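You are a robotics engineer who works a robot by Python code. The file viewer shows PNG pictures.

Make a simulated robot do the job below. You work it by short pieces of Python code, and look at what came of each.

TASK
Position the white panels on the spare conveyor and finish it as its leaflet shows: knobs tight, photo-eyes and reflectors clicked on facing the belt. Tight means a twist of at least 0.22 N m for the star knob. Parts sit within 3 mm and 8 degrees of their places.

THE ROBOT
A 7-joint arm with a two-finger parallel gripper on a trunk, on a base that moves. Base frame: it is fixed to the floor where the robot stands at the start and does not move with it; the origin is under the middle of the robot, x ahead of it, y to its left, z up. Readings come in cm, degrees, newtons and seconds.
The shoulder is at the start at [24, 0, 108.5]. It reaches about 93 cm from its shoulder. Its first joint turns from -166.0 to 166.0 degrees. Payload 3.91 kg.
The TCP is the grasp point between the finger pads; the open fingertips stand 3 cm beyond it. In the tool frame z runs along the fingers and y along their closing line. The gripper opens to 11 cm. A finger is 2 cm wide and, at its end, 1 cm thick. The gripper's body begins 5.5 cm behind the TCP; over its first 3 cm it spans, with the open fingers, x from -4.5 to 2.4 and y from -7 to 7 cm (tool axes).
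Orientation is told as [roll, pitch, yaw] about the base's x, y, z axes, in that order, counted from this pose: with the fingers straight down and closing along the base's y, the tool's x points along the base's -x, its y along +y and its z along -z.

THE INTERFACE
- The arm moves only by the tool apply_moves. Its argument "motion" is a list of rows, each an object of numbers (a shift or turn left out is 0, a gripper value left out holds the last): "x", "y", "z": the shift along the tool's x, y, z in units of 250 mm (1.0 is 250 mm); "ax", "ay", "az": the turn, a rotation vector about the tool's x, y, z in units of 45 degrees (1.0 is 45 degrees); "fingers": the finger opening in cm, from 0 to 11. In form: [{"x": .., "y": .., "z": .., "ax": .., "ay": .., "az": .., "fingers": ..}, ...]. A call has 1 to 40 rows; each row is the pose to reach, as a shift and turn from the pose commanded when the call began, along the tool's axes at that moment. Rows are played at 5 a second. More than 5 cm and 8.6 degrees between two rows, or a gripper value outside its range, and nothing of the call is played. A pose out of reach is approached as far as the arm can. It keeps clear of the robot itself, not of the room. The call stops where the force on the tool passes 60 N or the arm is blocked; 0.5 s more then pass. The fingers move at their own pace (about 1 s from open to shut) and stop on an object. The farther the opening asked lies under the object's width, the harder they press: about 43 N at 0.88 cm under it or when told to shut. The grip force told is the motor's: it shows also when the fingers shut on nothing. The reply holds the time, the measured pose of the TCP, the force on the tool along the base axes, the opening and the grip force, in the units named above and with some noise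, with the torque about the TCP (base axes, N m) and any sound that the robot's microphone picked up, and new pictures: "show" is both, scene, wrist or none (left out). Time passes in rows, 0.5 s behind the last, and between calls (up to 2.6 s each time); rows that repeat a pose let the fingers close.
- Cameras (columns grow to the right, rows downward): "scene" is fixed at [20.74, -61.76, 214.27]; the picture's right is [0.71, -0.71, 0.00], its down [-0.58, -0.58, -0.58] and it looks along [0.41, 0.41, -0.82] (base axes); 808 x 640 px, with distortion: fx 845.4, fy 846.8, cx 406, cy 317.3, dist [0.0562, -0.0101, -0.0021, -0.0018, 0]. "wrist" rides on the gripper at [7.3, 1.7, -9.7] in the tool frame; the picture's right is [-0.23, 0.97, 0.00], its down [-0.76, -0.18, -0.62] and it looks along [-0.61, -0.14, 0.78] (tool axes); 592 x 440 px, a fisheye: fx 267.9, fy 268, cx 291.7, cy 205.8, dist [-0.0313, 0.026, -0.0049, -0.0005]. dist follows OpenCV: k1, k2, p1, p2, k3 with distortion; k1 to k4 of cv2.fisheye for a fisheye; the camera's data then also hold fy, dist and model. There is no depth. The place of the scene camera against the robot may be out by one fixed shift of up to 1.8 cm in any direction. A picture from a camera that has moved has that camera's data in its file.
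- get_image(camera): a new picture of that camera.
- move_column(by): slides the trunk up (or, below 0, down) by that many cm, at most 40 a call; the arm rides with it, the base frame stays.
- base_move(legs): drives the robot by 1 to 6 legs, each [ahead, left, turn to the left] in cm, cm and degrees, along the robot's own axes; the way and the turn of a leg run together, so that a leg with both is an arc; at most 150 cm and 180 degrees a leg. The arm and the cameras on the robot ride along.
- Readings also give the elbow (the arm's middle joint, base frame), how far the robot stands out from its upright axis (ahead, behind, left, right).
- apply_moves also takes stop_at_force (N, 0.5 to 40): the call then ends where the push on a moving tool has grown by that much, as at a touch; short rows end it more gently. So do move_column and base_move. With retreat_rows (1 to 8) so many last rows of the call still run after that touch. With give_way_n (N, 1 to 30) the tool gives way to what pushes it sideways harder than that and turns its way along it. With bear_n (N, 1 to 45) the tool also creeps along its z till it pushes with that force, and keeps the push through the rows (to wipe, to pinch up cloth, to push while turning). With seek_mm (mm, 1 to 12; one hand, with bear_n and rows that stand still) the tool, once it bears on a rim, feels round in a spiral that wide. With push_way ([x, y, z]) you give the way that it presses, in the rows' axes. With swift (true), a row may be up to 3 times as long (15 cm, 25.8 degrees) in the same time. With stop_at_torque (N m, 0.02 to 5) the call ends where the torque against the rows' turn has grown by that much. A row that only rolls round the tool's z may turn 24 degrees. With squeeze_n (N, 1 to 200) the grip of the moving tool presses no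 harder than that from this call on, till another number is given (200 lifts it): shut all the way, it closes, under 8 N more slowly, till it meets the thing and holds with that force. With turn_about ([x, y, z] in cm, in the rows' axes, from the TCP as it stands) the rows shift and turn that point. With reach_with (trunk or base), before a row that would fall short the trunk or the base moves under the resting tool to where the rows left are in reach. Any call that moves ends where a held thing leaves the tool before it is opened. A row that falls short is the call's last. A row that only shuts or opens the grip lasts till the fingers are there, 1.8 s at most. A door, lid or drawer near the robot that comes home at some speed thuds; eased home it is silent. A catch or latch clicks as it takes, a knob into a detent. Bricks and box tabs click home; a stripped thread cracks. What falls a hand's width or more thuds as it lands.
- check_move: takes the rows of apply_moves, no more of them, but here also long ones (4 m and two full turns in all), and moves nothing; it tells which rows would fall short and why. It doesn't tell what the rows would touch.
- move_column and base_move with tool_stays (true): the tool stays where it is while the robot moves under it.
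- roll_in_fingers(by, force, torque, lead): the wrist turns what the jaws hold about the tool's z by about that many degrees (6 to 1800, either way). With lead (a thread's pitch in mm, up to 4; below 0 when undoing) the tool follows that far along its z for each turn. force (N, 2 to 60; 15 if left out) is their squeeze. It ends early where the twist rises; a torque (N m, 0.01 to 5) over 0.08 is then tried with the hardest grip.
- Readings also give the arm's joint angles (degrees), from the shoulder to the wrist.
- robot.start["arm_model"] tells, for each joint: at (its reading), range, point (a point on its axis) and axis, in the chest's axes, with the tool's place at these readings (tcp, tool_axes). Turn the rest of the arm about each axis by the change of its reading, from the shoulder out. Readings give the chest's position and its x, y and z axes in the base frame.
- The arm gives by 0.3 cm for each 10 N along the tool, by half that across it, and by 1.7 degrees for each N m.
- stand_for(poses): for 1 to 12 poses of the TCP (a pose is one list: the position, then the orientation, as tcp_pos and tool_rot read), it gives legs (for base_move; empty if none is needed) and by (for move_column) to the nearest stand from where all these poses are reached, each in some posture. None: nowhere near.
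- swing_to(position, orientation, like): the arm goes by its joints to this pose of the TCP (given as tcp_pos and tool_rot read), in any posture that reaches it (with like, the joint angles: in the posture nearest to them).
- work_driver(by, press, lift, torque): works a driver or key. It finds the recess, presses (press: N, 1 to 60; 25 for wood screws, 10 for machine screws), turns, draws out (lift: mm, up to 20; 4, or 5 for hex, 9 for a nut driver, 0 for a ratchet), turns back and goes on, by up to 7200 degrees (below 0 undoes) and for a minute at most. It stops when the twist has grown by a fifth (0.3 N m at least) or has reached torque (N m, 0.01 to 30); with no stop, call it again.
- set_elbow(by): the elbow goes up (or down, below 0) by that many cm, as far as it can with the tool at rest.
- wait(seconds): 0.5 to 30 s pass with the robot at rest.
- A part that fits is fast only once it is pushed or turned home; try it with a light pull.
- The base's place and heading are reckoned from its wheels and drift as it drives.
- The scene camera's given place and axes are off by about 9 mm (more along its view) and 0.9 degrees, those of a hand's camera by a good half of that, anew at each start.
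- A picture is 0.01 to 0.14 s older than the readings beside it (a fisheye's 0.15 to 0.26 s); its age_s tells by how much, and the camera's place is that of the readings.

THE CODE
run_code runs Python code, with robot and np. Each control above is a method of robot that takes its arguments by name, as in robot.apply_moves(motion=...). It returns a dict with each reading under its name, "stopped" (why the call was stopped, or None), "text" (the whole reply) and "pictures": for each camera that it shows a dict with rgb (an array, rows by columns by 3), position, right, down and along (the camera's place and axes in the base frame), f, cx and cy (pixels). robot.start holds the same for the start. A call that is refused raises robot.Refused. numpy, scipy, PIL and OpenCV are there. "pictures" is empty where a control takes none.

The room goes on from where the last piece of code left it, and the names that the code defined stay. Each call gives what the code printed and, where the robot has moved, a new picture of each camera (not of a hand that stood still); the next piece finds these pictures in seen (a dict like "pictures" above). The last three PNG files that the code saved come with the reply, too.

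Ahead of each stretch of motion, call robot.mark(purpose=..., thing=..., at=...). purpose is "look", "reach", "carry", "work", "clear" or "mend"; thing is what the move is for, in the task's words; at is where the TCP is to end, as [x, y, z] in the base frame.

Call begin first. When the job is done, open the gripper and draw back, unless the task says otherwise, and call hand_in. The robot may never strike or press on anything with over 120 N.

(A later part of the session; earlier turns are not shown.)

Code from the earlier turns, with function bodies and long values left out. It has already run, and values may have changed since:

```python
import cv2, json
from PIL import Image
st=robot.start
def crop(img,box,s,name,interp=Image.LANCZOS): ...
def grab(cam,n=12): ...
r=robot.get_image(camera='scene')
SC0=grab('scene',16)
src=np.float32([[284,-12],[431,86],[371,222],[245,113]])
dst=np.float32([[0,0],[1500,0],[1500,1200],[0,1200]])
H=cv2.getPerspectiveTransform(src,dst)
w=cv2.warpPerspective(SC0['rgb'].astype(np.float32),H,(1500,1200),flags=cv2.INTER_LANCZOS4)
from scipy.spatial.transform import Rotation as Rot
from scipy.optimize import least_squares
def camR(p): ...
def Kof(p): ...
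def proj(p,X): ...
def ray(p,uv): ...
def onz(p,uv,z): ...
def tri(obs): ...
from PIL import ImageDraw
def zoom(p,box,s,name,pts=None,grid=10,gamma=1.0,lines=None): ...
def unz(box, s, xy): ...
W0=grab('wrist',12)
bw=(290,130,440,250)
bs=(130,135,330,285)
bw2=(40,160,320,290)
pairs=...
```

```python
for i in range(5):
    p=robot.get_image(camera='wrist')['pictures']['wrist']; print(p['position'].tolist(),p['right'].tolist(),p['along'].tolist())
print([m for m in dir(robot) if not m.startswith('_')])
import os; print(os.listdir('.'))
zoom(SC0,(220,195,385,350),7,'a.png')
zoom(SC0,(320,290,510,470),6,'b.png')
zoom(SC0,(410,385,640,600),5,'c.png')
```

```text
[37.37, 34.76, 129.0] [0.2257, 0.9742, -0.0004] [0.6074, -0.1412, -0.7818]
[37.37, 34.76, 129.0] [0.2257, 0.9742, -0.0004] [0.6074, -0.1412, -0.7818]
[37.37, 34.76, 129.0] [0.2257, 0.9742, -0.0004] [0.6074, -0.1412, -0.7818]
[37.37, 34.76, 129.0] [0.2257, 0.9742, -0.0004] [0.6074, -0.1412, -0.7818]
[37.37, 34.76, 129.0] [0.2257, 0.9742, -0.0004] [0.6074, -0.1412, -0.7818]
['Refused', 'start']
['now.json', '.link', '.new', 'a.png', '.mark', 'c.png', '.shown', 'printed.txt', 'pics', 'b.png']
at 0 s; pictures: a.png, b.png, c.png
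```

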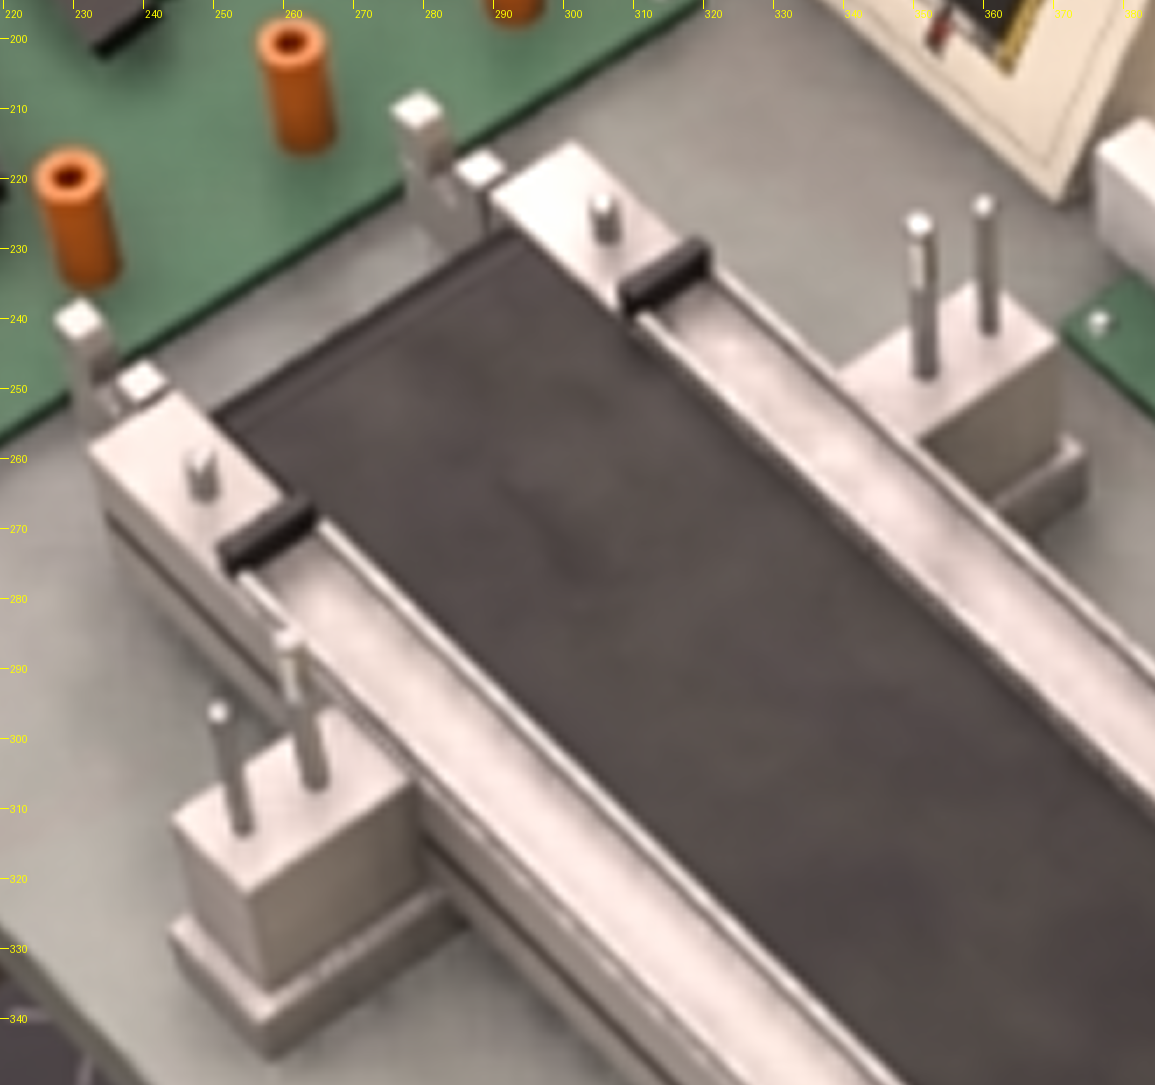

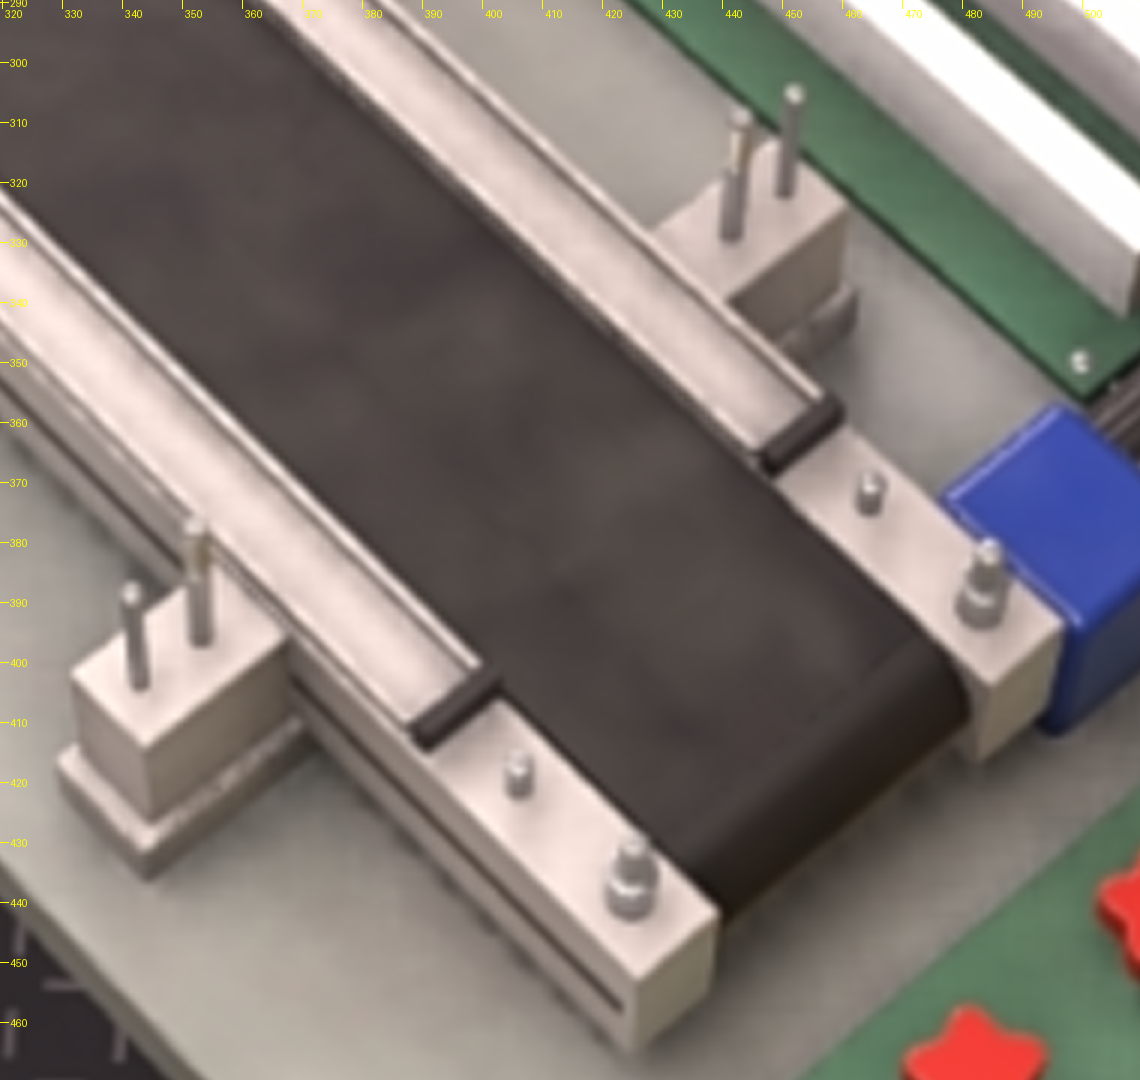

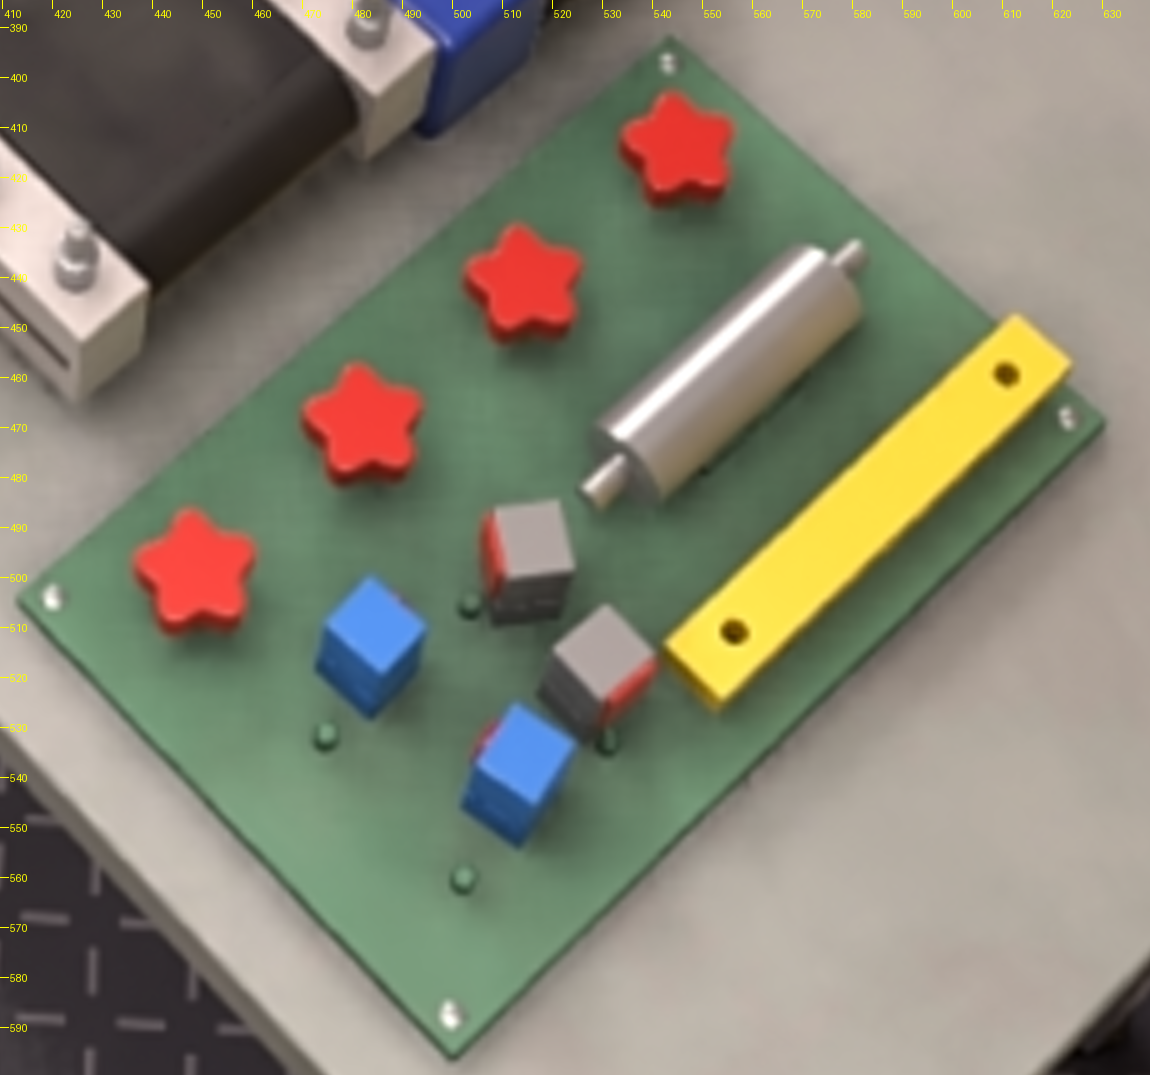

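```python
R0=np.diag([-1.,1,-1])
def Rof(rpy): return Rot.from_euler('xyz',rpy,degrees=True).as_matrix()@R0
def rpyof(R): return Rot.from_matrix(R@R0.T).as_euler('xyz',degrees=True)
OBS={}   # (view,name)->uv
VIEWS={'S':SC0,'W0':W0}
def add(view,box,s,d):
    for k,v in d.items(): OBS[(view,k)]=unz(box,s,v)
add('S',(220,195,385,350),7,dict(forkNo=(80,319),forkNi=(142,381),forkFo=(418,109),forkFi=(480,167),railNLo=(89,451),railNLi=(176,392),railFLi=(491,195),railFLo=(574,141),
 pegNL=(200,460),pegFL=(602,204),studNL=(288,640),studNLb=(315,782),pinNL=(218,712),pinNLb=(242,829),studFL=(919,224),studFLb=(926,372),pinFL=(984,205),pinFLb=(989,327),
 blkNL_ol=(171,819),blkNL_or=(247,891),blkFL_or=(1059,339),mP1=(1099,323)))
add('S',(320,290,510,470),6,dict(studNR=(196,526),studNRb=(201,638),pinNR=(132,594),pinNRb=(139,683),studFR=(742,117),studFRb=(732,233),pinFR=(794,94),pinFRb=(786,190),
 pegNR=(518,763),pegFR=(871,480),postN=(634,847),postF=(989,549),railNRo=(638,976),railNRi=(719,912),railFRi=(986,681),railFRo=(1063,621),blkNR_ol=(71,673),blkNR_or=(143,743),blkFR_or=(848,205),mP2=(1080,361)))
add('S',(410,385,640,600),5,dict(mR1=(52,597),mR2=(668,63),mR3=(1067,417),mR4=(450,1014),barN=(734,631),barF=(1006,374),kn1=(195,568),kn2=(362,420),kn3=(523,280),kn4=(677,145)))
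add('S',bs,6,dict(mL1=(384,800),mL2=(82,488),mL3=(800,72),mL4=(1106,348),sl1=(402,630),sl2=(600,511),sl3=(789,396),sl4=(972,285),c1b=(321,484),c1s=(367,520),c2b=(476,458),c2s=(501,504),c3b=(582,293),c3s=(553,249),c4b=(809,217),c4s=(747,205)))
add('W0',bw,8,dict(mL1=(253,273),sl1=(378,461),sl2=(403,705),c1b=(722,435),c1s=(636,456),c2b=(622,596),c2s=(541,592),c3b=(756,765),forkNo=(149,689),forkNi=(32,703)))
add('W0',bw2,5,dict(mR1=(228,245),mR4=(75,281),kn1=(203,330),studNL=(867,352),studNLb=(893,259),pinNLb=(873,209),pinNRb=(405,291),studNRb=(430,327),blkNL_ol=(903,177),blkNR_ol=(423,262),blkNR_or=(378,268),railNLo=(1238,250)))
def adj(p,rv,t,local):
    q=dict(p); R=camR(p); dR=Rot.from_rotvec(np.radians(rv)).as_matrix()
    R2=R@dR; q['position']=p['position']+R@np.array(t); q['right'],q['down'],q['along']=R2.T; return q
PLANES=[['mL1','mL2','mL3','mL4','mR1','mR2','mR3','mR4','mP1','mP2'],['sl1','sl2','sl3','sl4'],['studNL','studNR','studFL','studFR'],['pinNL','pinNR','pinFL','pinFR'],
 ['studNLb','studNRb','studFLb','studFRb','pinNLb','pinNRb','pinFLb','pinFRb','blkNL_ol','blkNL_or','blkFL_or','blkNR_ol','blkNR_or','blkFR_or'],['railNLo','railNLi','railFLi','railFLo','railNRo','railNRi','railFRi','railFRo'],
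 ['forkNo','forkFo'],['forkNi','forkFi'],['kn1','kn2','kn3','kn4'],['pegNL','pegFL','pegNR','pegFR'],['postN','postF'],['barN','barF']]
VERT=[(a+b,a+b+'b') for a in('stud','pin') for b in('NL','NR','FL','FR')]
names=sorted({k for _,k in OBS})
X0=np.array([onz(SC0,OBS[('S',k)],92) for k in names])
def res(x):
    V={'S':adj(SC0,x[0:3],x[3:6],0),'W0':adj(W0,x[6:9],x[9:12],0)}; X=dict(zip(names,x[12:].reshape(-1,3)))
    r=[x[0:3]/0.7,x[3:6]/1.1,x[6:9]/0.4,x[9:12]/0.35]
    for v in V:
        ks=[k for (w,k) in OBS if w==v]; r.append(((proj(V[v],[X[k] for k in ks])-[OBS[(v,k)] for k in ks])/0.5).ravel())
    for P in PLANES:
        z=np.array([X[k][2] for k in P]); r.append((z-z.mean())/0.03)
    for a,b in VERT: r.append((X[a]-X[b])[:2]/0.03)
    for P in (['mL1','mL2','mL3','mL4'],['mR1','mR2','mR3','mR4'],['railNLo','railFLo','railFRo','railNRo'],['studNL','studFL','studFR','studNR']):
        a,b,c,d=[X[k] for k in P]; r.append(((a+c-b-d)[:2])/0.05); r.append([(np.linalg.norm(a-c)-np.linalg.norm(b-d))/0.05])
    r.append((x[12:].reshape(-1,3)[:,2]-92)/10)
    return np.concatenate(r)
sol=least_squares(res,np.r_[np.zeros(12),X0.ravel()],loss='soft_l1')
print(sol.cost,sol.x[:12]); X=dict(zip(names,sol.x[12:].reshape(-1,3)))
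for k in names: print(k,X[k],end=' | ')
Sc=adj(SC0,sol.x[:3],sol.x[3:6],0)
zt=X['mL1'][2]-0.5
print('\ntable',onz(Sc,[(95,193),(243,113),(774,432),(560,640)],zt))
bp=(320,180,570,420)
print('panels',onz(Sc,unz(bp,5,[(284,181),(317,158),(982,735),(947,762),(384,120),(415,99),(1083,659),(1049,683)]),zt+3.5))
print('leaf',onz(Sc,[(245,113),(371,222)],zt))
```

```text
23.4886242780728 [-0.8   0.69 -0.55  0.12  1.08  0.66 -0.01 -0.2  -0.15  0.03  0.13 -0.16]
barF [ 84.32 -46.05  92.  ] | barN [ 71.73 -45.44  92.  ] | blkFL_or [87.6  11.72 91.73] | blkFR_or [ 86.38 -12.2   91.73] | blkNL_ol [61.23 15.95 91.73] | blkNL_or [61.19 12.93 91.73] | blkNR_ol [60.14 -7.84 91.73] | blkNR_or [ 60.05 -10.79  91.73] | c1b [68.83 45.18 86.76] | c1s [68.97 42.92 86.78] | c2b [72.92 42.23 87.27] | c2s [72.29 40.12 87.27] | c3b [80.07 45.87 87.01] | c3s [78.19 43.69 92.  ] | c4b [85.04 39.12 92.  ] | c4s [83.93 40.92 92.  ] | forkFi [80.68 27.05 91.43] | forkFo [80.81 29.76 91.45] | forkNi [69.53 27.52 91.43] | forkNo [69.68 30.27 91.45] | kn1 [ 62.93 -31.78  88.17] | kn2 [ 70.33 -32.11  88.17] | kn3 [ 77.74 -32.48  88.17] | kn4 [ 85.16 -32.83  88.17] | mL1 [62.87 34.43 85.35] | mL2 [63.67 51.58 85.35] | mL3 [92.75 50.23 85.35] | mL4 [91.95 33.08 85.35] | mP1 [92.33 15.25 85.35] | mP2 [ 90.7  -18.23  85.35] | mR1 [ 59.9  -28.57  85.35] | mR2 [ 88.84 -29.91  85.35] | mR3 [ 88.03 -47.49  85.35] | mR4 [ 59.09 -46.15  85.35] | pegFL [81.89 23.4  92.  ] | pegFR [ 79.95 -19.04  92.  ] | pegNL [68.75 24.04 92.  ] | pegNR [ 66.72 -18.41  92.  ] | pinFL [86.56 13.3  96.64] | pinFLb [86.56 13.3  91.73] | pinFR [ 85.43 -10.58  96.63] | pinFRb [ 85.43 -10.59  91.74] | pinNL [62.31 14.4  96.64] | pinNLb [62.3  14.4  91.74] | pinNR [61.23 -9.46 96.64] | pinNRb [61.22 -9.46 91.74] | postF [ 80.66 -22.82  92.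  ] | postN [ 67.16 -22.33  92.  ] | railFLi [80.27 26.12 91.39] | railFLo [83.14 26.04 91.39] | railFRi [ 77.83 -25.35  91.39] | railFRo [ 80.71 -25.58  91.39] | railNLi [69.98 26.67 91.39] | railNLo [67.23 26.79 91.39] | railNRi [ 67.64 -25.04  91.39] | railNRo [ 64.8  -24.83  91.39] | sl1 [66.03 36.44 89.25] | sl2 [73.53 36.12 89.24] | sl3 [80.96 35.75 89.24] | sl4 [88.4  35.37 89.24] | studFL [84.4  13.4  97.51] | studFLb [84.4  13.4  91.73] | studFR [ 83.28 -10.51  97.51] | studFRb [ 83.28 -10.51  91.73] | studNL [64.54 14.33 97.5 ] | studNLb [64.54 14.32 91.74] | studNR [63.42 -9.58 97.51] | studNRb [63.42 -9.58 91.74] | 
table [[ 60.54  63.57  84.85]
 [ 96.5   61.52  84.85]
 [111.74 -61.16  84.85]
 [ 59.87 -57.24  84.85]]
panels [[ 94.94  17.96  88.35]
 [ 96.68  17.92  88.35]
 [ 94.79 -18.08  88.35]
 [ 93.03 -17.96  88.35]
 [ 99.94  17.5   88.35]
 [101.6   17.44  88.35]
 [ 99.9  -18.46  88.35]
 [ 98.22 -18.29  88.35]]
leaf [[96.81 61.23 84.85]
 [95.13 19.78 84.85]]
at 0 s; pictures: none, as the robot has not moved
```

```python
am=st['arm_model']; 
def fk(q,chest=np.array([14.01,0,108.53])):
    R=np.eye(3); t=np.zeros(3); pts=[]
    for i in range(7):
        a=np.array(am['axis'][i]); a=a/np.linalg.norm(a); p=np.array(am['point'][i]); pts.append(R@p+t+chest)
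        Ri=Rot.from_rotvec(a*np.radians(q[i]-am['at'][i])).as_matrix()
        t=R@(p-Ri@p)+t; R=R@Ri
    return R@np.array(am['tcp'])+t+chest, R@np.array(am['tool_axes']).T, np.array(pts)
lo,hi=np.array(am['range']).T
def ik(P,R,q0,chest):
    def f(q):
        p,r,_=fk(q,chest); return np.r_[(p-P)*3,Rot.from_matrix(r@R.T).as_rotvec()*100,(q-q0)*0.005]
    s=least_squares(f,np.clip(q0,lo+.1,hi-.1),bounds=(lo,hi)); return s.x,np.linalg.norm(s.fun[:6])
poses=[[94.8,0,90,0,0,87],[100,0,90,0,0,87],[88.4,35.4,90,0,0,0],[88,42,89,0,0,60],[66,36,90,0,0,0],[63.4,-9.6,97,0,0,0],[64.5,14,97,0,0,0],[85,-33,89,0,0,0],[80,-48,89,0,0,0],[63,-44,89,0,0,0],[63.4,-9.6,106,0,0,0],[100,0,102,0,0,87]]
print(robot.stand_for(poses=poses))
for dx in (10,14):
    ch=np.array([14.01+dx,0,108.53]); 
    for P in poses:
        q,e=ik(np.array(P[:3]),Rof(P[3:]),np.array([-40,60,40,80,-60,-80,0.]),ch); print(dx,P,q.round(0),round(e,2),fk(q,ch)[2][3].round(0))
```

```text
{'stopped': None, 'text': 'legs: [[22.5, -7.5, 0.0], [0.0, 0.0, 15.0]]\nby: -10.0', 'legs': [[22.5, -7.5, 0.0], [0.0, 0.0, 15.0]], 'by': -10.0, 'pictures': {}}
10 [94.8, 0, 90, 0, 0, 87] [ -31.   68.   56.   77.  -58. -115. -119.] 0.0 [65. 15. 97.]
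10 [100, 0, 90, 0, 0, 87] [ -19.   68.   40.   59.  -41. -115. -106.] 0.0 [67.  9. 98.]
10 [88.4, 35.4, 90, 0, 0, 0] [ -58.   71.   52.   64.  -54. -112.    8.] 0.0 [55. 28. 99.]
10 [88, 42, 89, 0, 0, 60] [ -55.   73.   44.   49.  -44. -109.  -39.] 0.0 [ 56.  27. 100.]
10 [66, 36, 90, 0, 0, 0] [ -98.   68.   70.  108.  -73. -115.   -2.] 0.0 [33. 34. 96.]
10 [63.4, -9.6, 97, 0, 0, 0] [ -47.   81.   69.  138. -100. -111.  -91.] 0.0 [ 61.  24. 104.]
10 [64.5, 14, 97, 0, 0, 0] [ -86.   77.   67.  134.  -96. -115.  -46.] 0.0 [ 40.  35. 102.]
10 [85, -33, 89, 0, 0, 0] [   2.   67.   55.   77.  -56. -115.  -64.] 0.0 [68. -4. 96.]
10 [80, -48, 89, 0, 0, 0] [  24.   72.   52.   58.  -53. -109.  -69.] 0.0 [ 65. -17. 100.]
10 [63, -44, 89, 0, 0, 0] [  13.   67.   66.   98.  -68. -115. -101.] 0.0 [ 66. -11.  96.]
10 [63.4, -9.6, 106, 0, 0, 0] [ -49.   98.   61.  132. -117. -105.  -89.] 0.0 [ 60.  25. 115.]
10 [100, 0, 102, 0, 0, 87] [ -22.   87.   56.   54.  -65. -115. -112.] 0.0 [ 68.  11. 109.]
14 [94.8, 0, 90, 0, 0, 87] [ -38.   68.   62.   88.  -64. -115. -126.] 0.0 [67. 18. 97.]
14 [100, 0, 90, 0, 0, 87] [ -29.   68.   53.   73.  -55. -115. -116.] 0.0 [69. 14. 97.]
14 [88.4, 35.4, 90, 0, 0, 0] [ -64.   68.   54.   74.  -56. -115.    5.] 0.0 [55. 30. 97.]
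14 [88, 42, 89, 0, 0, 60] [ -60.   67.   42.   62.  -43. -115.  -40.] 0.0 [57. 28. 97.]
14 [66, 36, 90, 0, 0, 0] [-104.   68.   71.  113.  -75. -115.   -2.] 0.0 [33. 34. 96.]
14 [63.4, -9.6, 97, 0, 0, 0] [ -49.   86.   70.  145. -105. -105.  -97.] 0.0 [ 64.  25. 108.]
14 [64.5, 14, 97, 0, 0, 0] [ -92.   77.   67.  140. -100. -115.  -47.] 0.0 [ 40.  35. 102.]
14 [85, -33, 89, 0, 0, 0] [  -1.   67.   61.   86.  -62. -115.  -72.] 0.0 [72. -2. 96.]
14 [80, -48, 89, 0, 0, 0] [  23.   69.   53.   67.  -54. -113.  -75.] 0.0 [ 69. -16.  98.]
14 [63, -44, 89, 0, 0, 0] [  14.   67.   68.  102.  -70. -115. -107.] 0.0 [ 70. -11.  95.]
14 [63.4, -9.6, 106, 0, 0, 0] [ -52.  103.   59.  138. -122. -100.  -92.] 0.0 [ 62.  26. 118.]
14 [100, 0, 102, 0, 0, 87] [ -30.   87.   61.   68.  -75. -115. -121.] 0.0 [ 71.  16. 108.]
at 0 s; pictures: scene, wrist
```

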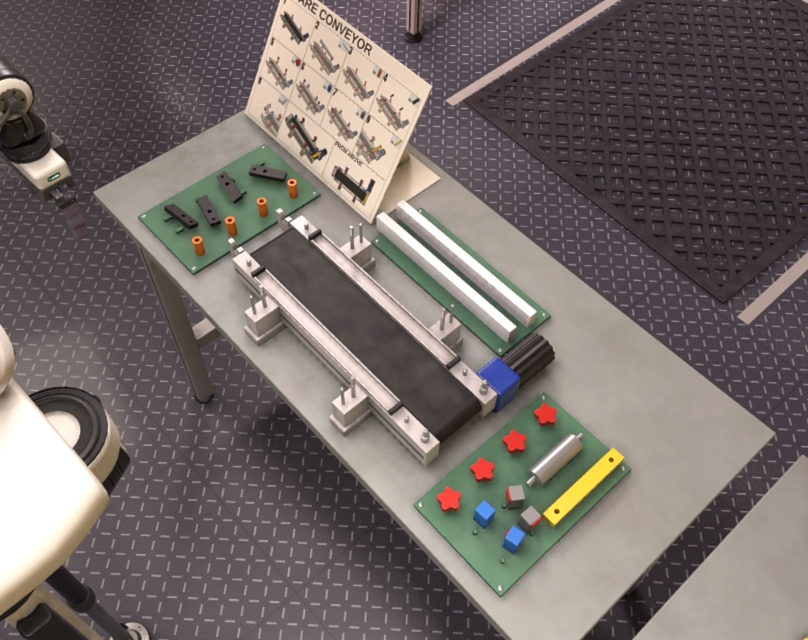

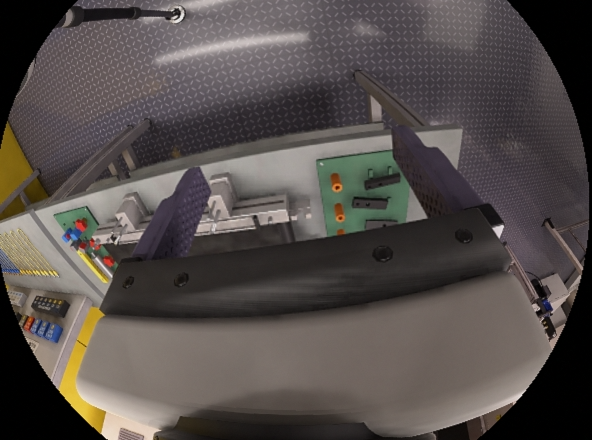

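```python
CUR={'P':np.array([44.68,33.05,119.23]),'R':Rof([0,0,0])}
def rowsfor(poses,P0=None,R0_=None):
    P0=CUR['P'] if P0 is None else P0; Rr=CUR['R'] if R0_ is None else R0_
    rows=[]
    for ps in poses:
        P,R=ps[0],ps[1]
        d=Rr.T@(np.array(P,float)-P0)/25; rv=Rot.from_matrix(Rr.T@R).as_rotvec(degrees=True)/45
        row=dict(x=float(d[0]),y=float(d[1]),z=float(d[2]),ax=float(rv[0]),ay=float(rv[1]),az=float(rv[2]))
        if len(ps)>2 and ps[2] is not None: row['fingers']=float(ps[2])
        rows.append(row)
    return rows
def Y(a): return Rof([0,0,a])
for dx in (12,15,18):
  for yaw in (87,-93):
    seq=[([80,10,108],yaw/2),([94.8,0,100],yaw),([94.8,0,89],yaw),([94.8,0,102],yaw),([67.7,2.5,102],yaw),([67.7,2.5,95],yaw),([67.7,2.5,102],yaw),([100,0,102],yaw),([100,0,89],yaw),([100,0,102],yaw),([88.4,35.4,102],0),([88.4,35.4,90],0)]
    r=robot.check_move(motion=rowsfor([(np.array(p)-[dx,0,0],Y(a)) for p,a in seq])); print(dx,yaw,r['text'])
```

```text
12 87 every row is in reach
12 -93 every row is in reach
15 87 every row is in reach
15 -93 every row is in reach
18 87 would fall short: row 6 (row 6: joint 4 at its end (1 is at the shoulder); short by 1.2 cm and 0.0 degrees; another posture of the arm reaches the last pose; with reach_with the robot looks for a place from which the rows are in reach)
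18 -93 would fall short: row 6 (row 6: joint 4 at its end (1 is at the shoulder); short by 1.2 cm and 0.0 degrees; another posture of the arm reaches the last pose; with reach_with the robot looks for a place from which the rows are in reach)
at 0 s; pictures: scene, wrist
```

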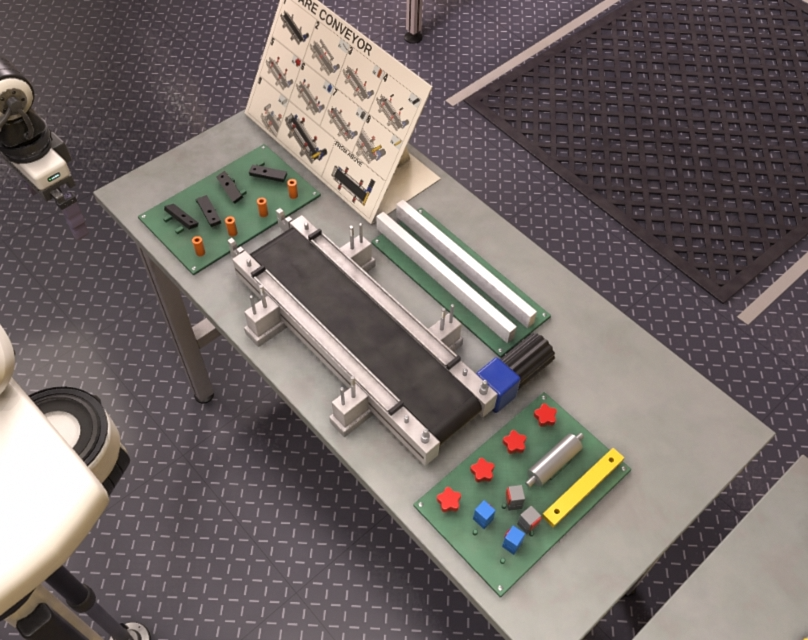

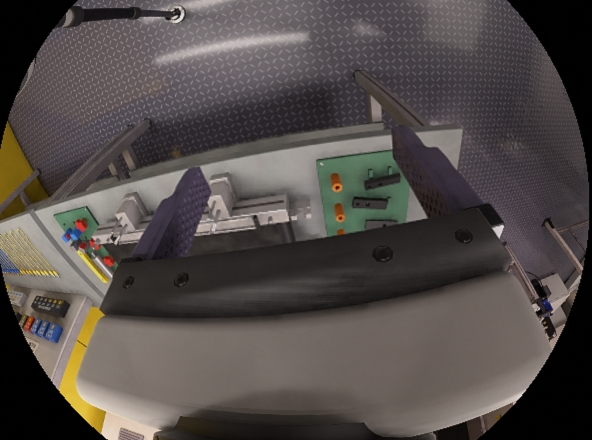

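```python
for dx in (10,12):
  for seq in ([([64.5,14,108],0),([64.5,14,96],0),([63.4,-9.6,108],0),([63.4,-9.6,96],0),([63,-32,105],0),([63,-32,89],0),([78,-47,100],0),([78,-47,89],-90),([85,-33,89],0),([66.7,-18,96],90),([66.7,-18,96],0)],
              [([88,42,105],0),([88,42,88],60),([88,42,88],-120),([88,42,88],0),([102,0,104],-90),([102,0,88],-90)]):
    r=robot.check_move(motion=rowsfor([(np.array(p)-[dx,0,0],Y(a)) for p,a in seq])); print(dx,r['text'])
```

```text
10 every row is in reach
10 every row is in reach
12 would fall short: row 10 (row 10: joint 2, 7 at its end (1 is at the shoulder); short by 1.0 cm and 4.0 degrees; another posture of the arm reaches the last pose; with reach_with the robot looks for a place from which the rows are in reach)
12 every row is in reach
at 0 s; pictures: scene, wrist
```

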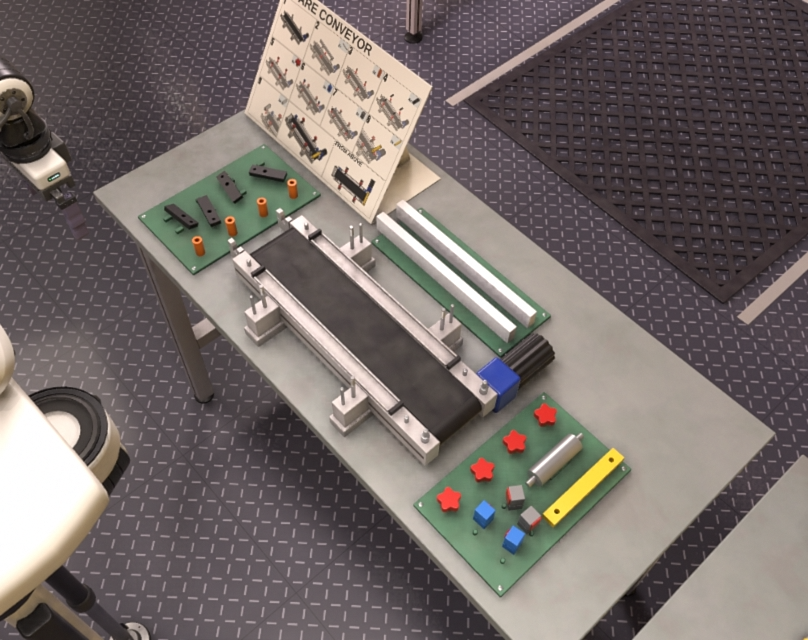

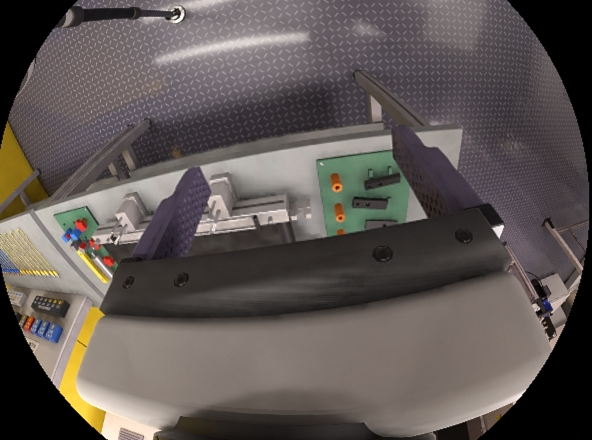

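```python
robot.mark(purpose='reach',thing='white panel',at=[55.7,33,119.2])
r=robot.base_move(legs=[[11,0,0]]); print(r['text'])
LOG=[r]
W1=grab('wrist',8); VIEWS['W1']=W1; print({k:W1[k] for k in('position','right','down','along')})
SC1=grab('scene',4); print({k:SC1[k] for k in('position','right','down','along')})
zoom(W1,(0,0,592,300),2.5,'a.png',grid=20)
```

```text
time: 1.5
tcp_pos: [56.01, 32.94, 119.13]
tool_rot: [0.0, 0.0, -0.1]
force: [0.5, -0.1, 0.6]
moment: [-0.01, -0.01, 0.02]
grip_width: 11.0
finger_force: 0.0
joint angles: [-114.8, 110.2, 56.1, 103.9, -120.6, -115.2, -2.3]
elbow: [24.24, 31.06, 122.84]
trunk travel left (down, up): [-60.0, 8.2]
robot x, y, heading: [11.23, 0.51, -0.1]
stands out: [49.2, 34.0, 40.0, 34.0]
chest position: [25.47, 0.03, 108.56]
chest axes: [[1.0, -0.0023, -0.0004], [0.0023, 1.0, 0.0], [0.0004, 0.0, 1.0]]
{'position': array([ 48.85,  34.75, 128.87]), 'right': array([ 0.23,  0.97, -0.  ]), 'down': array([ 0.76, -0.18,  0.62]), 'along': array([ 0.61, -0.14, -0.78])}
{'position': array([ 20.74, -61.76, 214.27]), 'right': array([ 0.71, -0.71,  0.  ]), 'down': array([-0.58, -0.58, -0.58]), 'along': array([ 0.41,  0.41, -0.82])}
at 1 s; pictures: scene, wrist, a.png
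```

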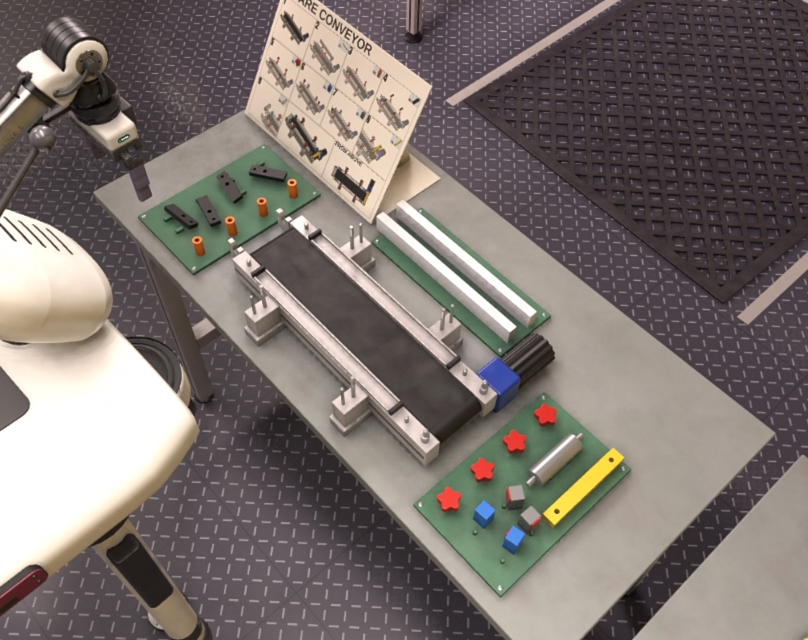

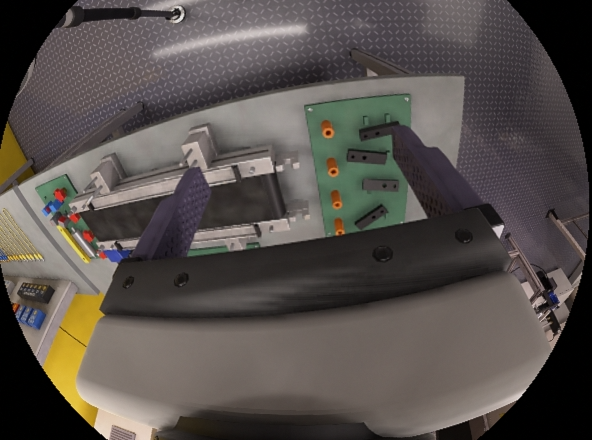

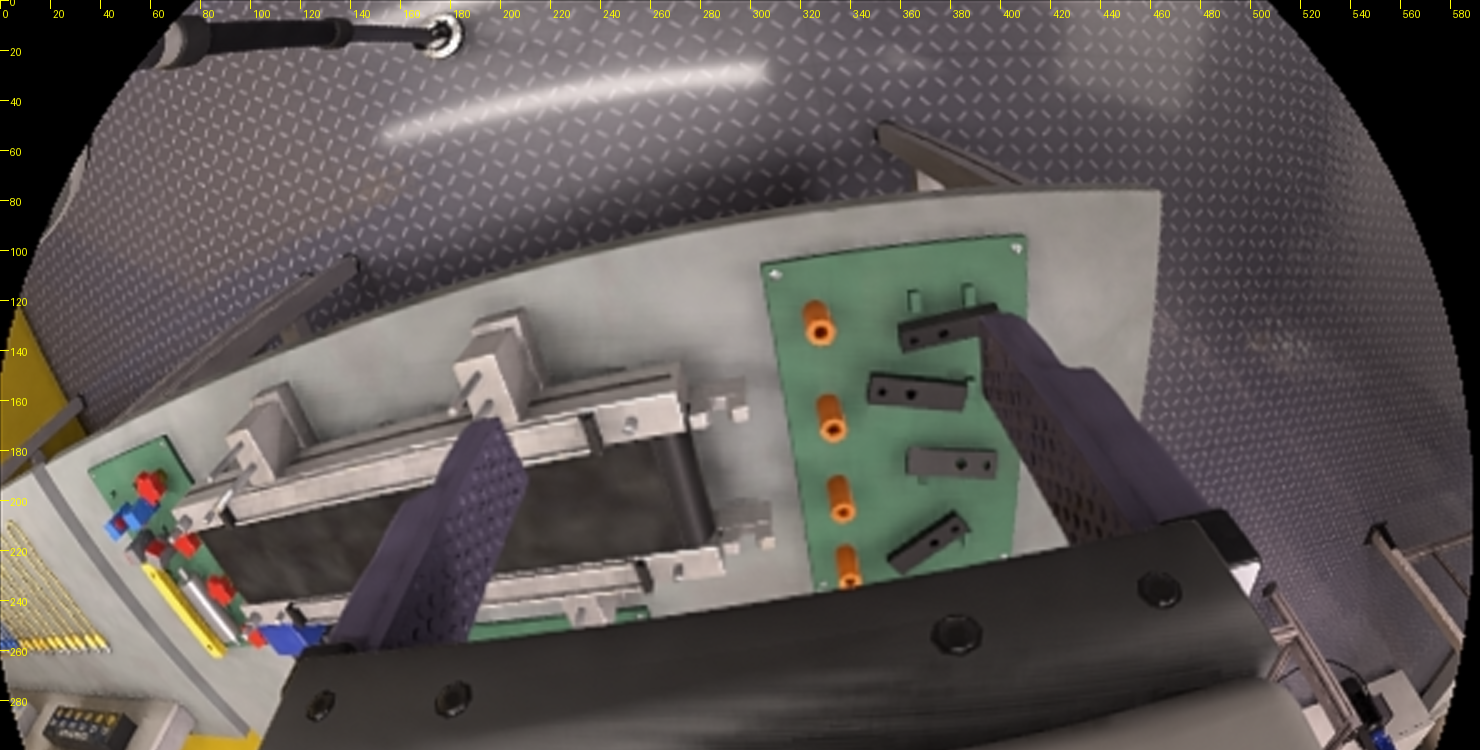

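```python
from scipy.spatial.transform import Slerp
def meas(r): return np.array(r['tcp_pos'],float),Rof(r['tool_rot'])
def path(wps,v=4.0,w=7.5,acc=1.6,blend=3.0,vend=0.0,g0=None):
    """wps: list of (P,R[,fingers]); rounded corners, eased speed; returns list of (P,R,fingers)"""
    g=CUR.get('g',11.) if g0 is None else g0
    K=[(CUR['P'],CUR['R'],g)]
    for ps in wps:
        if len(ps)>2 and ps[2] is not None: g=ps[2]
        K.append((np.array(ps[0],float),ps[1],g))
    L=[max(np.linalg.norm(b[0]-a[0]),Rot.from_matrix(a[1].T@b[1]).magnitude()*57.3*v/w,1e-3) for a,b in zip(K,K[1:])]
    S=np.r_[0,np.cumsum(L)]; sl=Slerp(S,Rot.from_matrix([k[1] for k in K])); Ps=np.array([k[0] for k in K]); G=[k[2] for k in K]
    lin=lambda s:np.array([np.interp(s,S,Ps[:,i]) for i in range(3)])
    def pos(s):
        for i in range(1,len(S)-1):
            b=min(blend,L[i-1]/2,L[i]/2)
            if abs(s-S[i])<b:
                t=(s-S[i]+b)/(2*b); return (1-t)**2*lin(S[i]-b)+2*t*(1-t)*Ps[i]+t*t*lin(S[i]+b)
        return lin(s)
    T=S[-1]; ss=np.linspace(0,T,400); sm=(ss[1:]+ss[:-1])/2
    vv=np.minimum(v,np.minimum(np.sqrt(2*acc*sm),np.sqrt(vend**2+2*acc*0.7*(T-sm))))
    tt=np.r_[0,np.cumsum(np.diff(ss)/vv)]; n=max(1,int(np.ceil(tt[-1])))
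    out=[]
    for t in np.linspace(0,tt[-1],n+1)[1:]:
        s=min(np.interp(t,tt,ss),T); out.append((pos(s),sl(s).as_matrix(),float(np.interp(s,S,G))))
    return out
def brief(r):
    s=f"t {r['time']} tcp {r['tcp_pos']} rot {r['tool_rot']} F {r['force']} M {r['moment']} w {r['grip_width']} ff {r['finger_force']} q {r['joint angles']} elb {r['elbow']} col {r['trunk travel left (down, up)']} STOP {r['stopped']}"
    known={'stopped','text','time','tcp_pos','tool_rot','force','moment','grip_width','finger_force','joint angles','elbow','trunk travel left (down, up)','robot x, y, heading','stands out','chest position','chest axes','pictures'}
    for k in r:
        if k not in known: s+=f" | {k}: {r[k]}"
    print(s)
def play(ps,setg=True,**kw):
    if not setg: ps=[(p[0],p[1]) for p in ps]
    r=robot.apply_moves(motion=rowsfor(ps),**kw); LOG.append(r); brief(r)
    if len(ps[-1])>2 and ps[-1][2] is not None: CUR['g']=ps[-1][2]
    if r['stopped'] or kw.get('bear_n') or kw.get('give_way_n'): CUR['P'],CUR['R']=meas(r)
    else: CUR['P'],CUR['R']=np.array(ps[-1][0],float),ps[-1][1]
    return r
def go(wps,v=4.0,w=7.5,blend=3.0,acc=1.6,**kw):
    setg=any(len(p)>2 and p[2] is not None for p in wps)
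    return play(path(wps,v,w,acc,blend),setg,**kw)
INFO={}
def snap(name,n=6):
    p=grab('wrist',n); p.pop('all'); VIEWS[name]=p; INFO[name]=dict(cmd=(CUR['P'].copy(),CUR['R'].copy()),r={k:v for k,v in LOG[-1].items() if k!='pictures'}); return p
W1.pop('all',None)
CUR.update(P=np.array([56.05,32.99,119.17]),R=Y(0),g=11.)
INFO['W1']=dict(cmd=(CUR['P'].copy(),CUR['R'].copy()),r=r)
robot.mark(purpose='reach',thing='white panel',at=[94.8,0,89.5])
r=go([([70,21,112],Y(-30))]); snap('W2')
r=go([([83,10,106],Y(-62))]); snap('W3')
zoom(VIEWS['W2'],(0,0,592,300),2.5,'a.png',grid=20); zoom(VIEWS['W3'],(0,0,592,300),2.5,'b.png',grid=20)
for k in('W2','W3'): 
    p=VIEWS[k]; P,R=INFO[k]['cmd']; print(R.T@(p['position']-P),R.T@p['along'],R.T@p['right'])
```

```text
t 3.5 tcp [69.94, 21.16, 111.96] rot [0.2, 0.0, -30.2] F [-0.5, 0.1, -0.1] M [0.01, 0.01, 0.01] w 11.0 ff 0.2 q [-92.4, 111.0, 66.6, 110.0, -118.2, -103.0, 4.7] elb [37.22, 33.29, 122.68] col [-60.0, 8.2] STOP None | joints allow a turn about the tool's z of: [170.0, 0.0]
t 5.6 tcp [83.12, 9.91, 106.08] rot [-0.2, 0.2, -62.0] F [1.2, -0.5, -0.7] M [-0.02, 0.01, 0.01] w 11.0 ff 0.0 q [-64.3, 107.3, 77.8, 99.1, -109.4, -99.0, 23.8] elb [53.17, 29.05, 119.9] col [-60.0, 8.2] STOP None | joints allow a turn about the tool's z of: [150.0, -200.0]
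[ 7.39  1.78 -9.58] [-0.61 -0.14  0.78] [-0.23  0.97 -0.  ]
[ 7.19  1.79 -9.76] [-0.61 -0.14  0.78] [-0.23  0.97  0.  ]
at 6 s; pictures: scene, wrist, a.png, b.png
```

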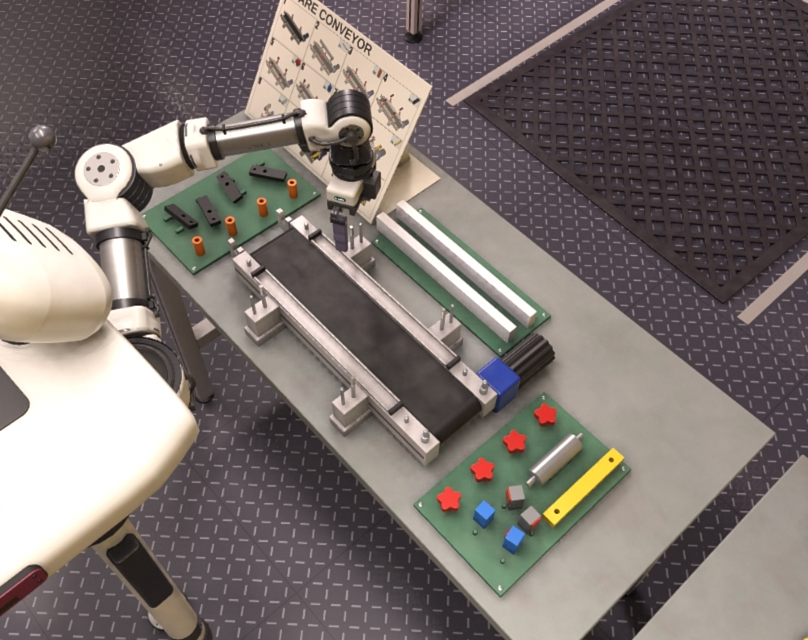

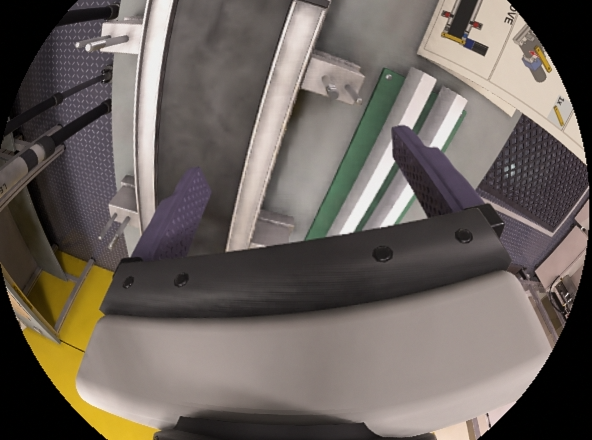

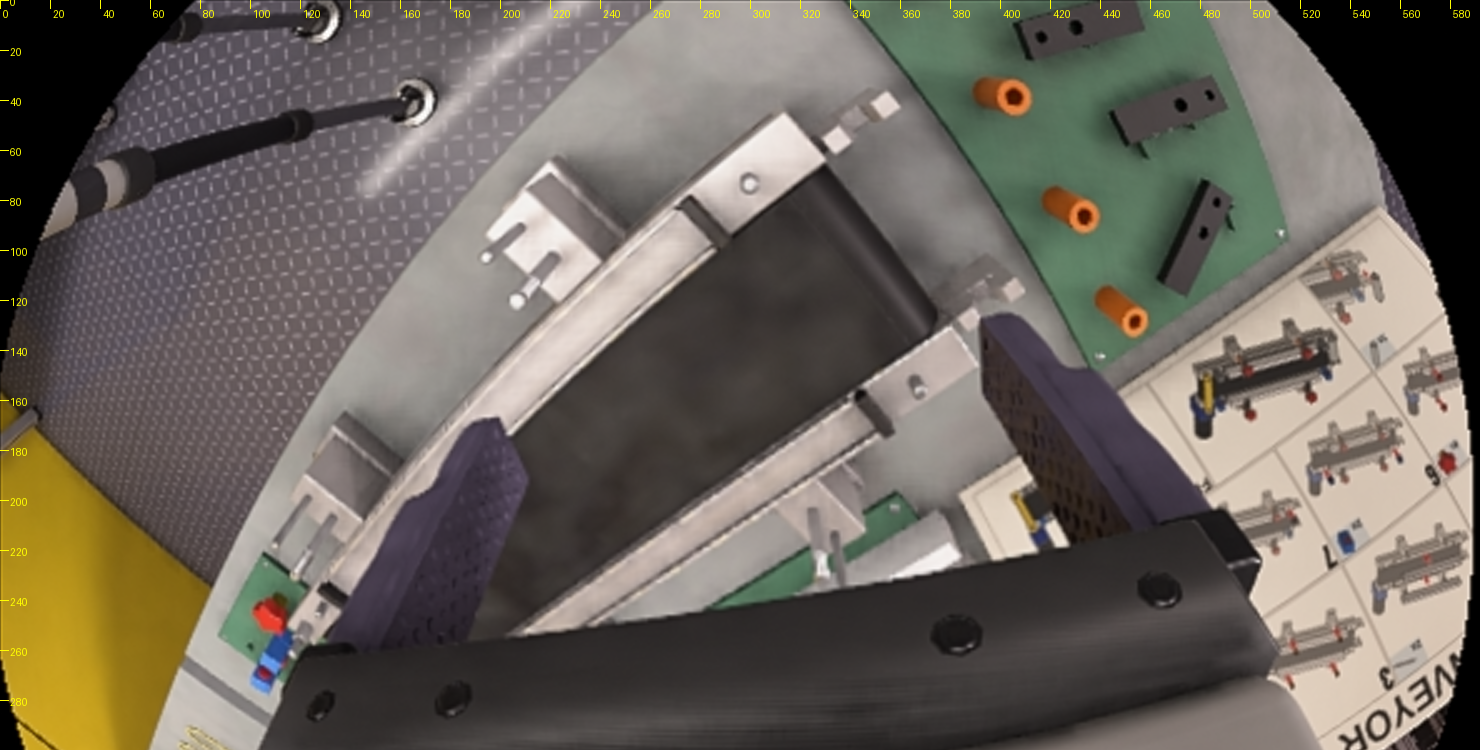

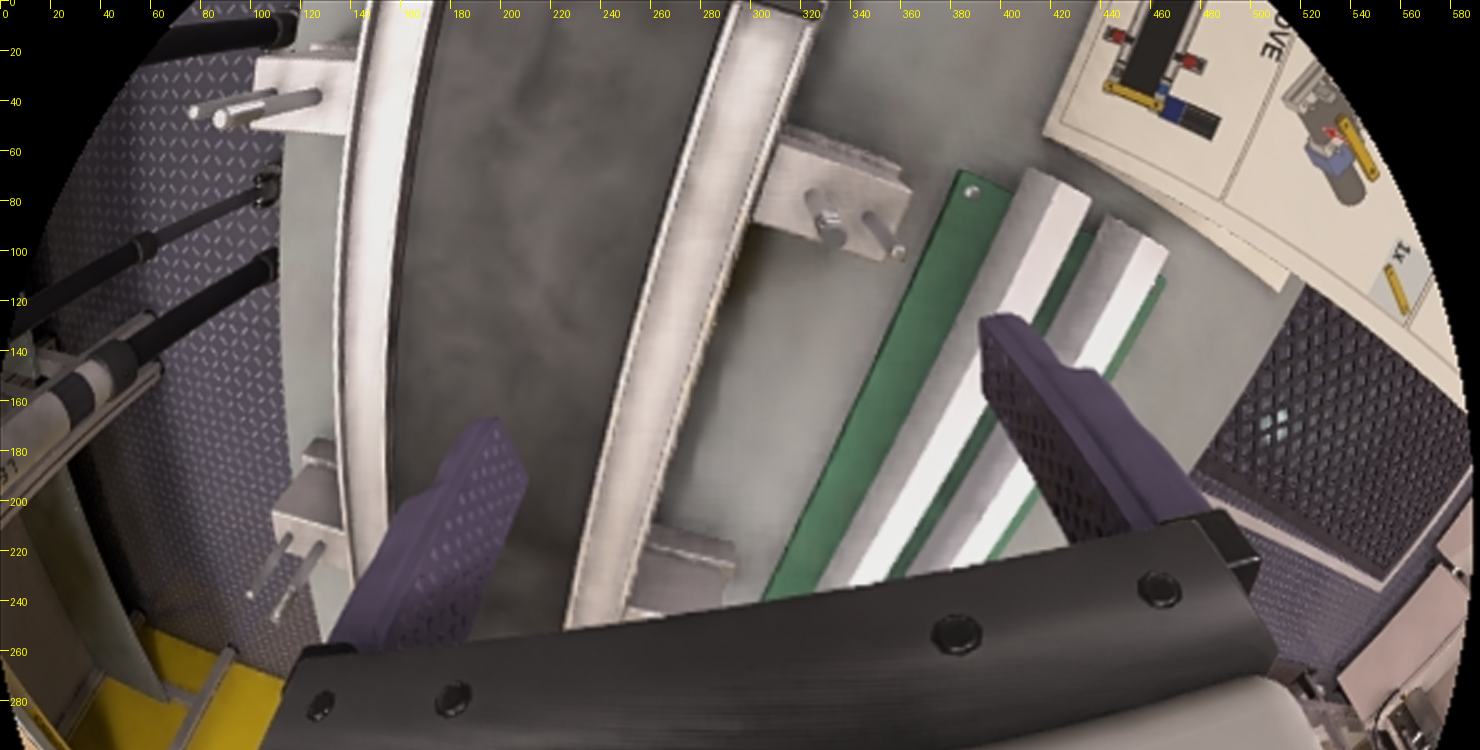

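```python
import time
zoom(VIEWS['W2'],(180,25,380,135),7,'a.png')
zoom(VIEWS['W2'],(360,0,530,160),7,'b.png')
zoom(VIEWS['W2'],(290,120,410,240),8,'c.png')
```

```text
at 6 s; pictures: a.png, b.png, c.png
```

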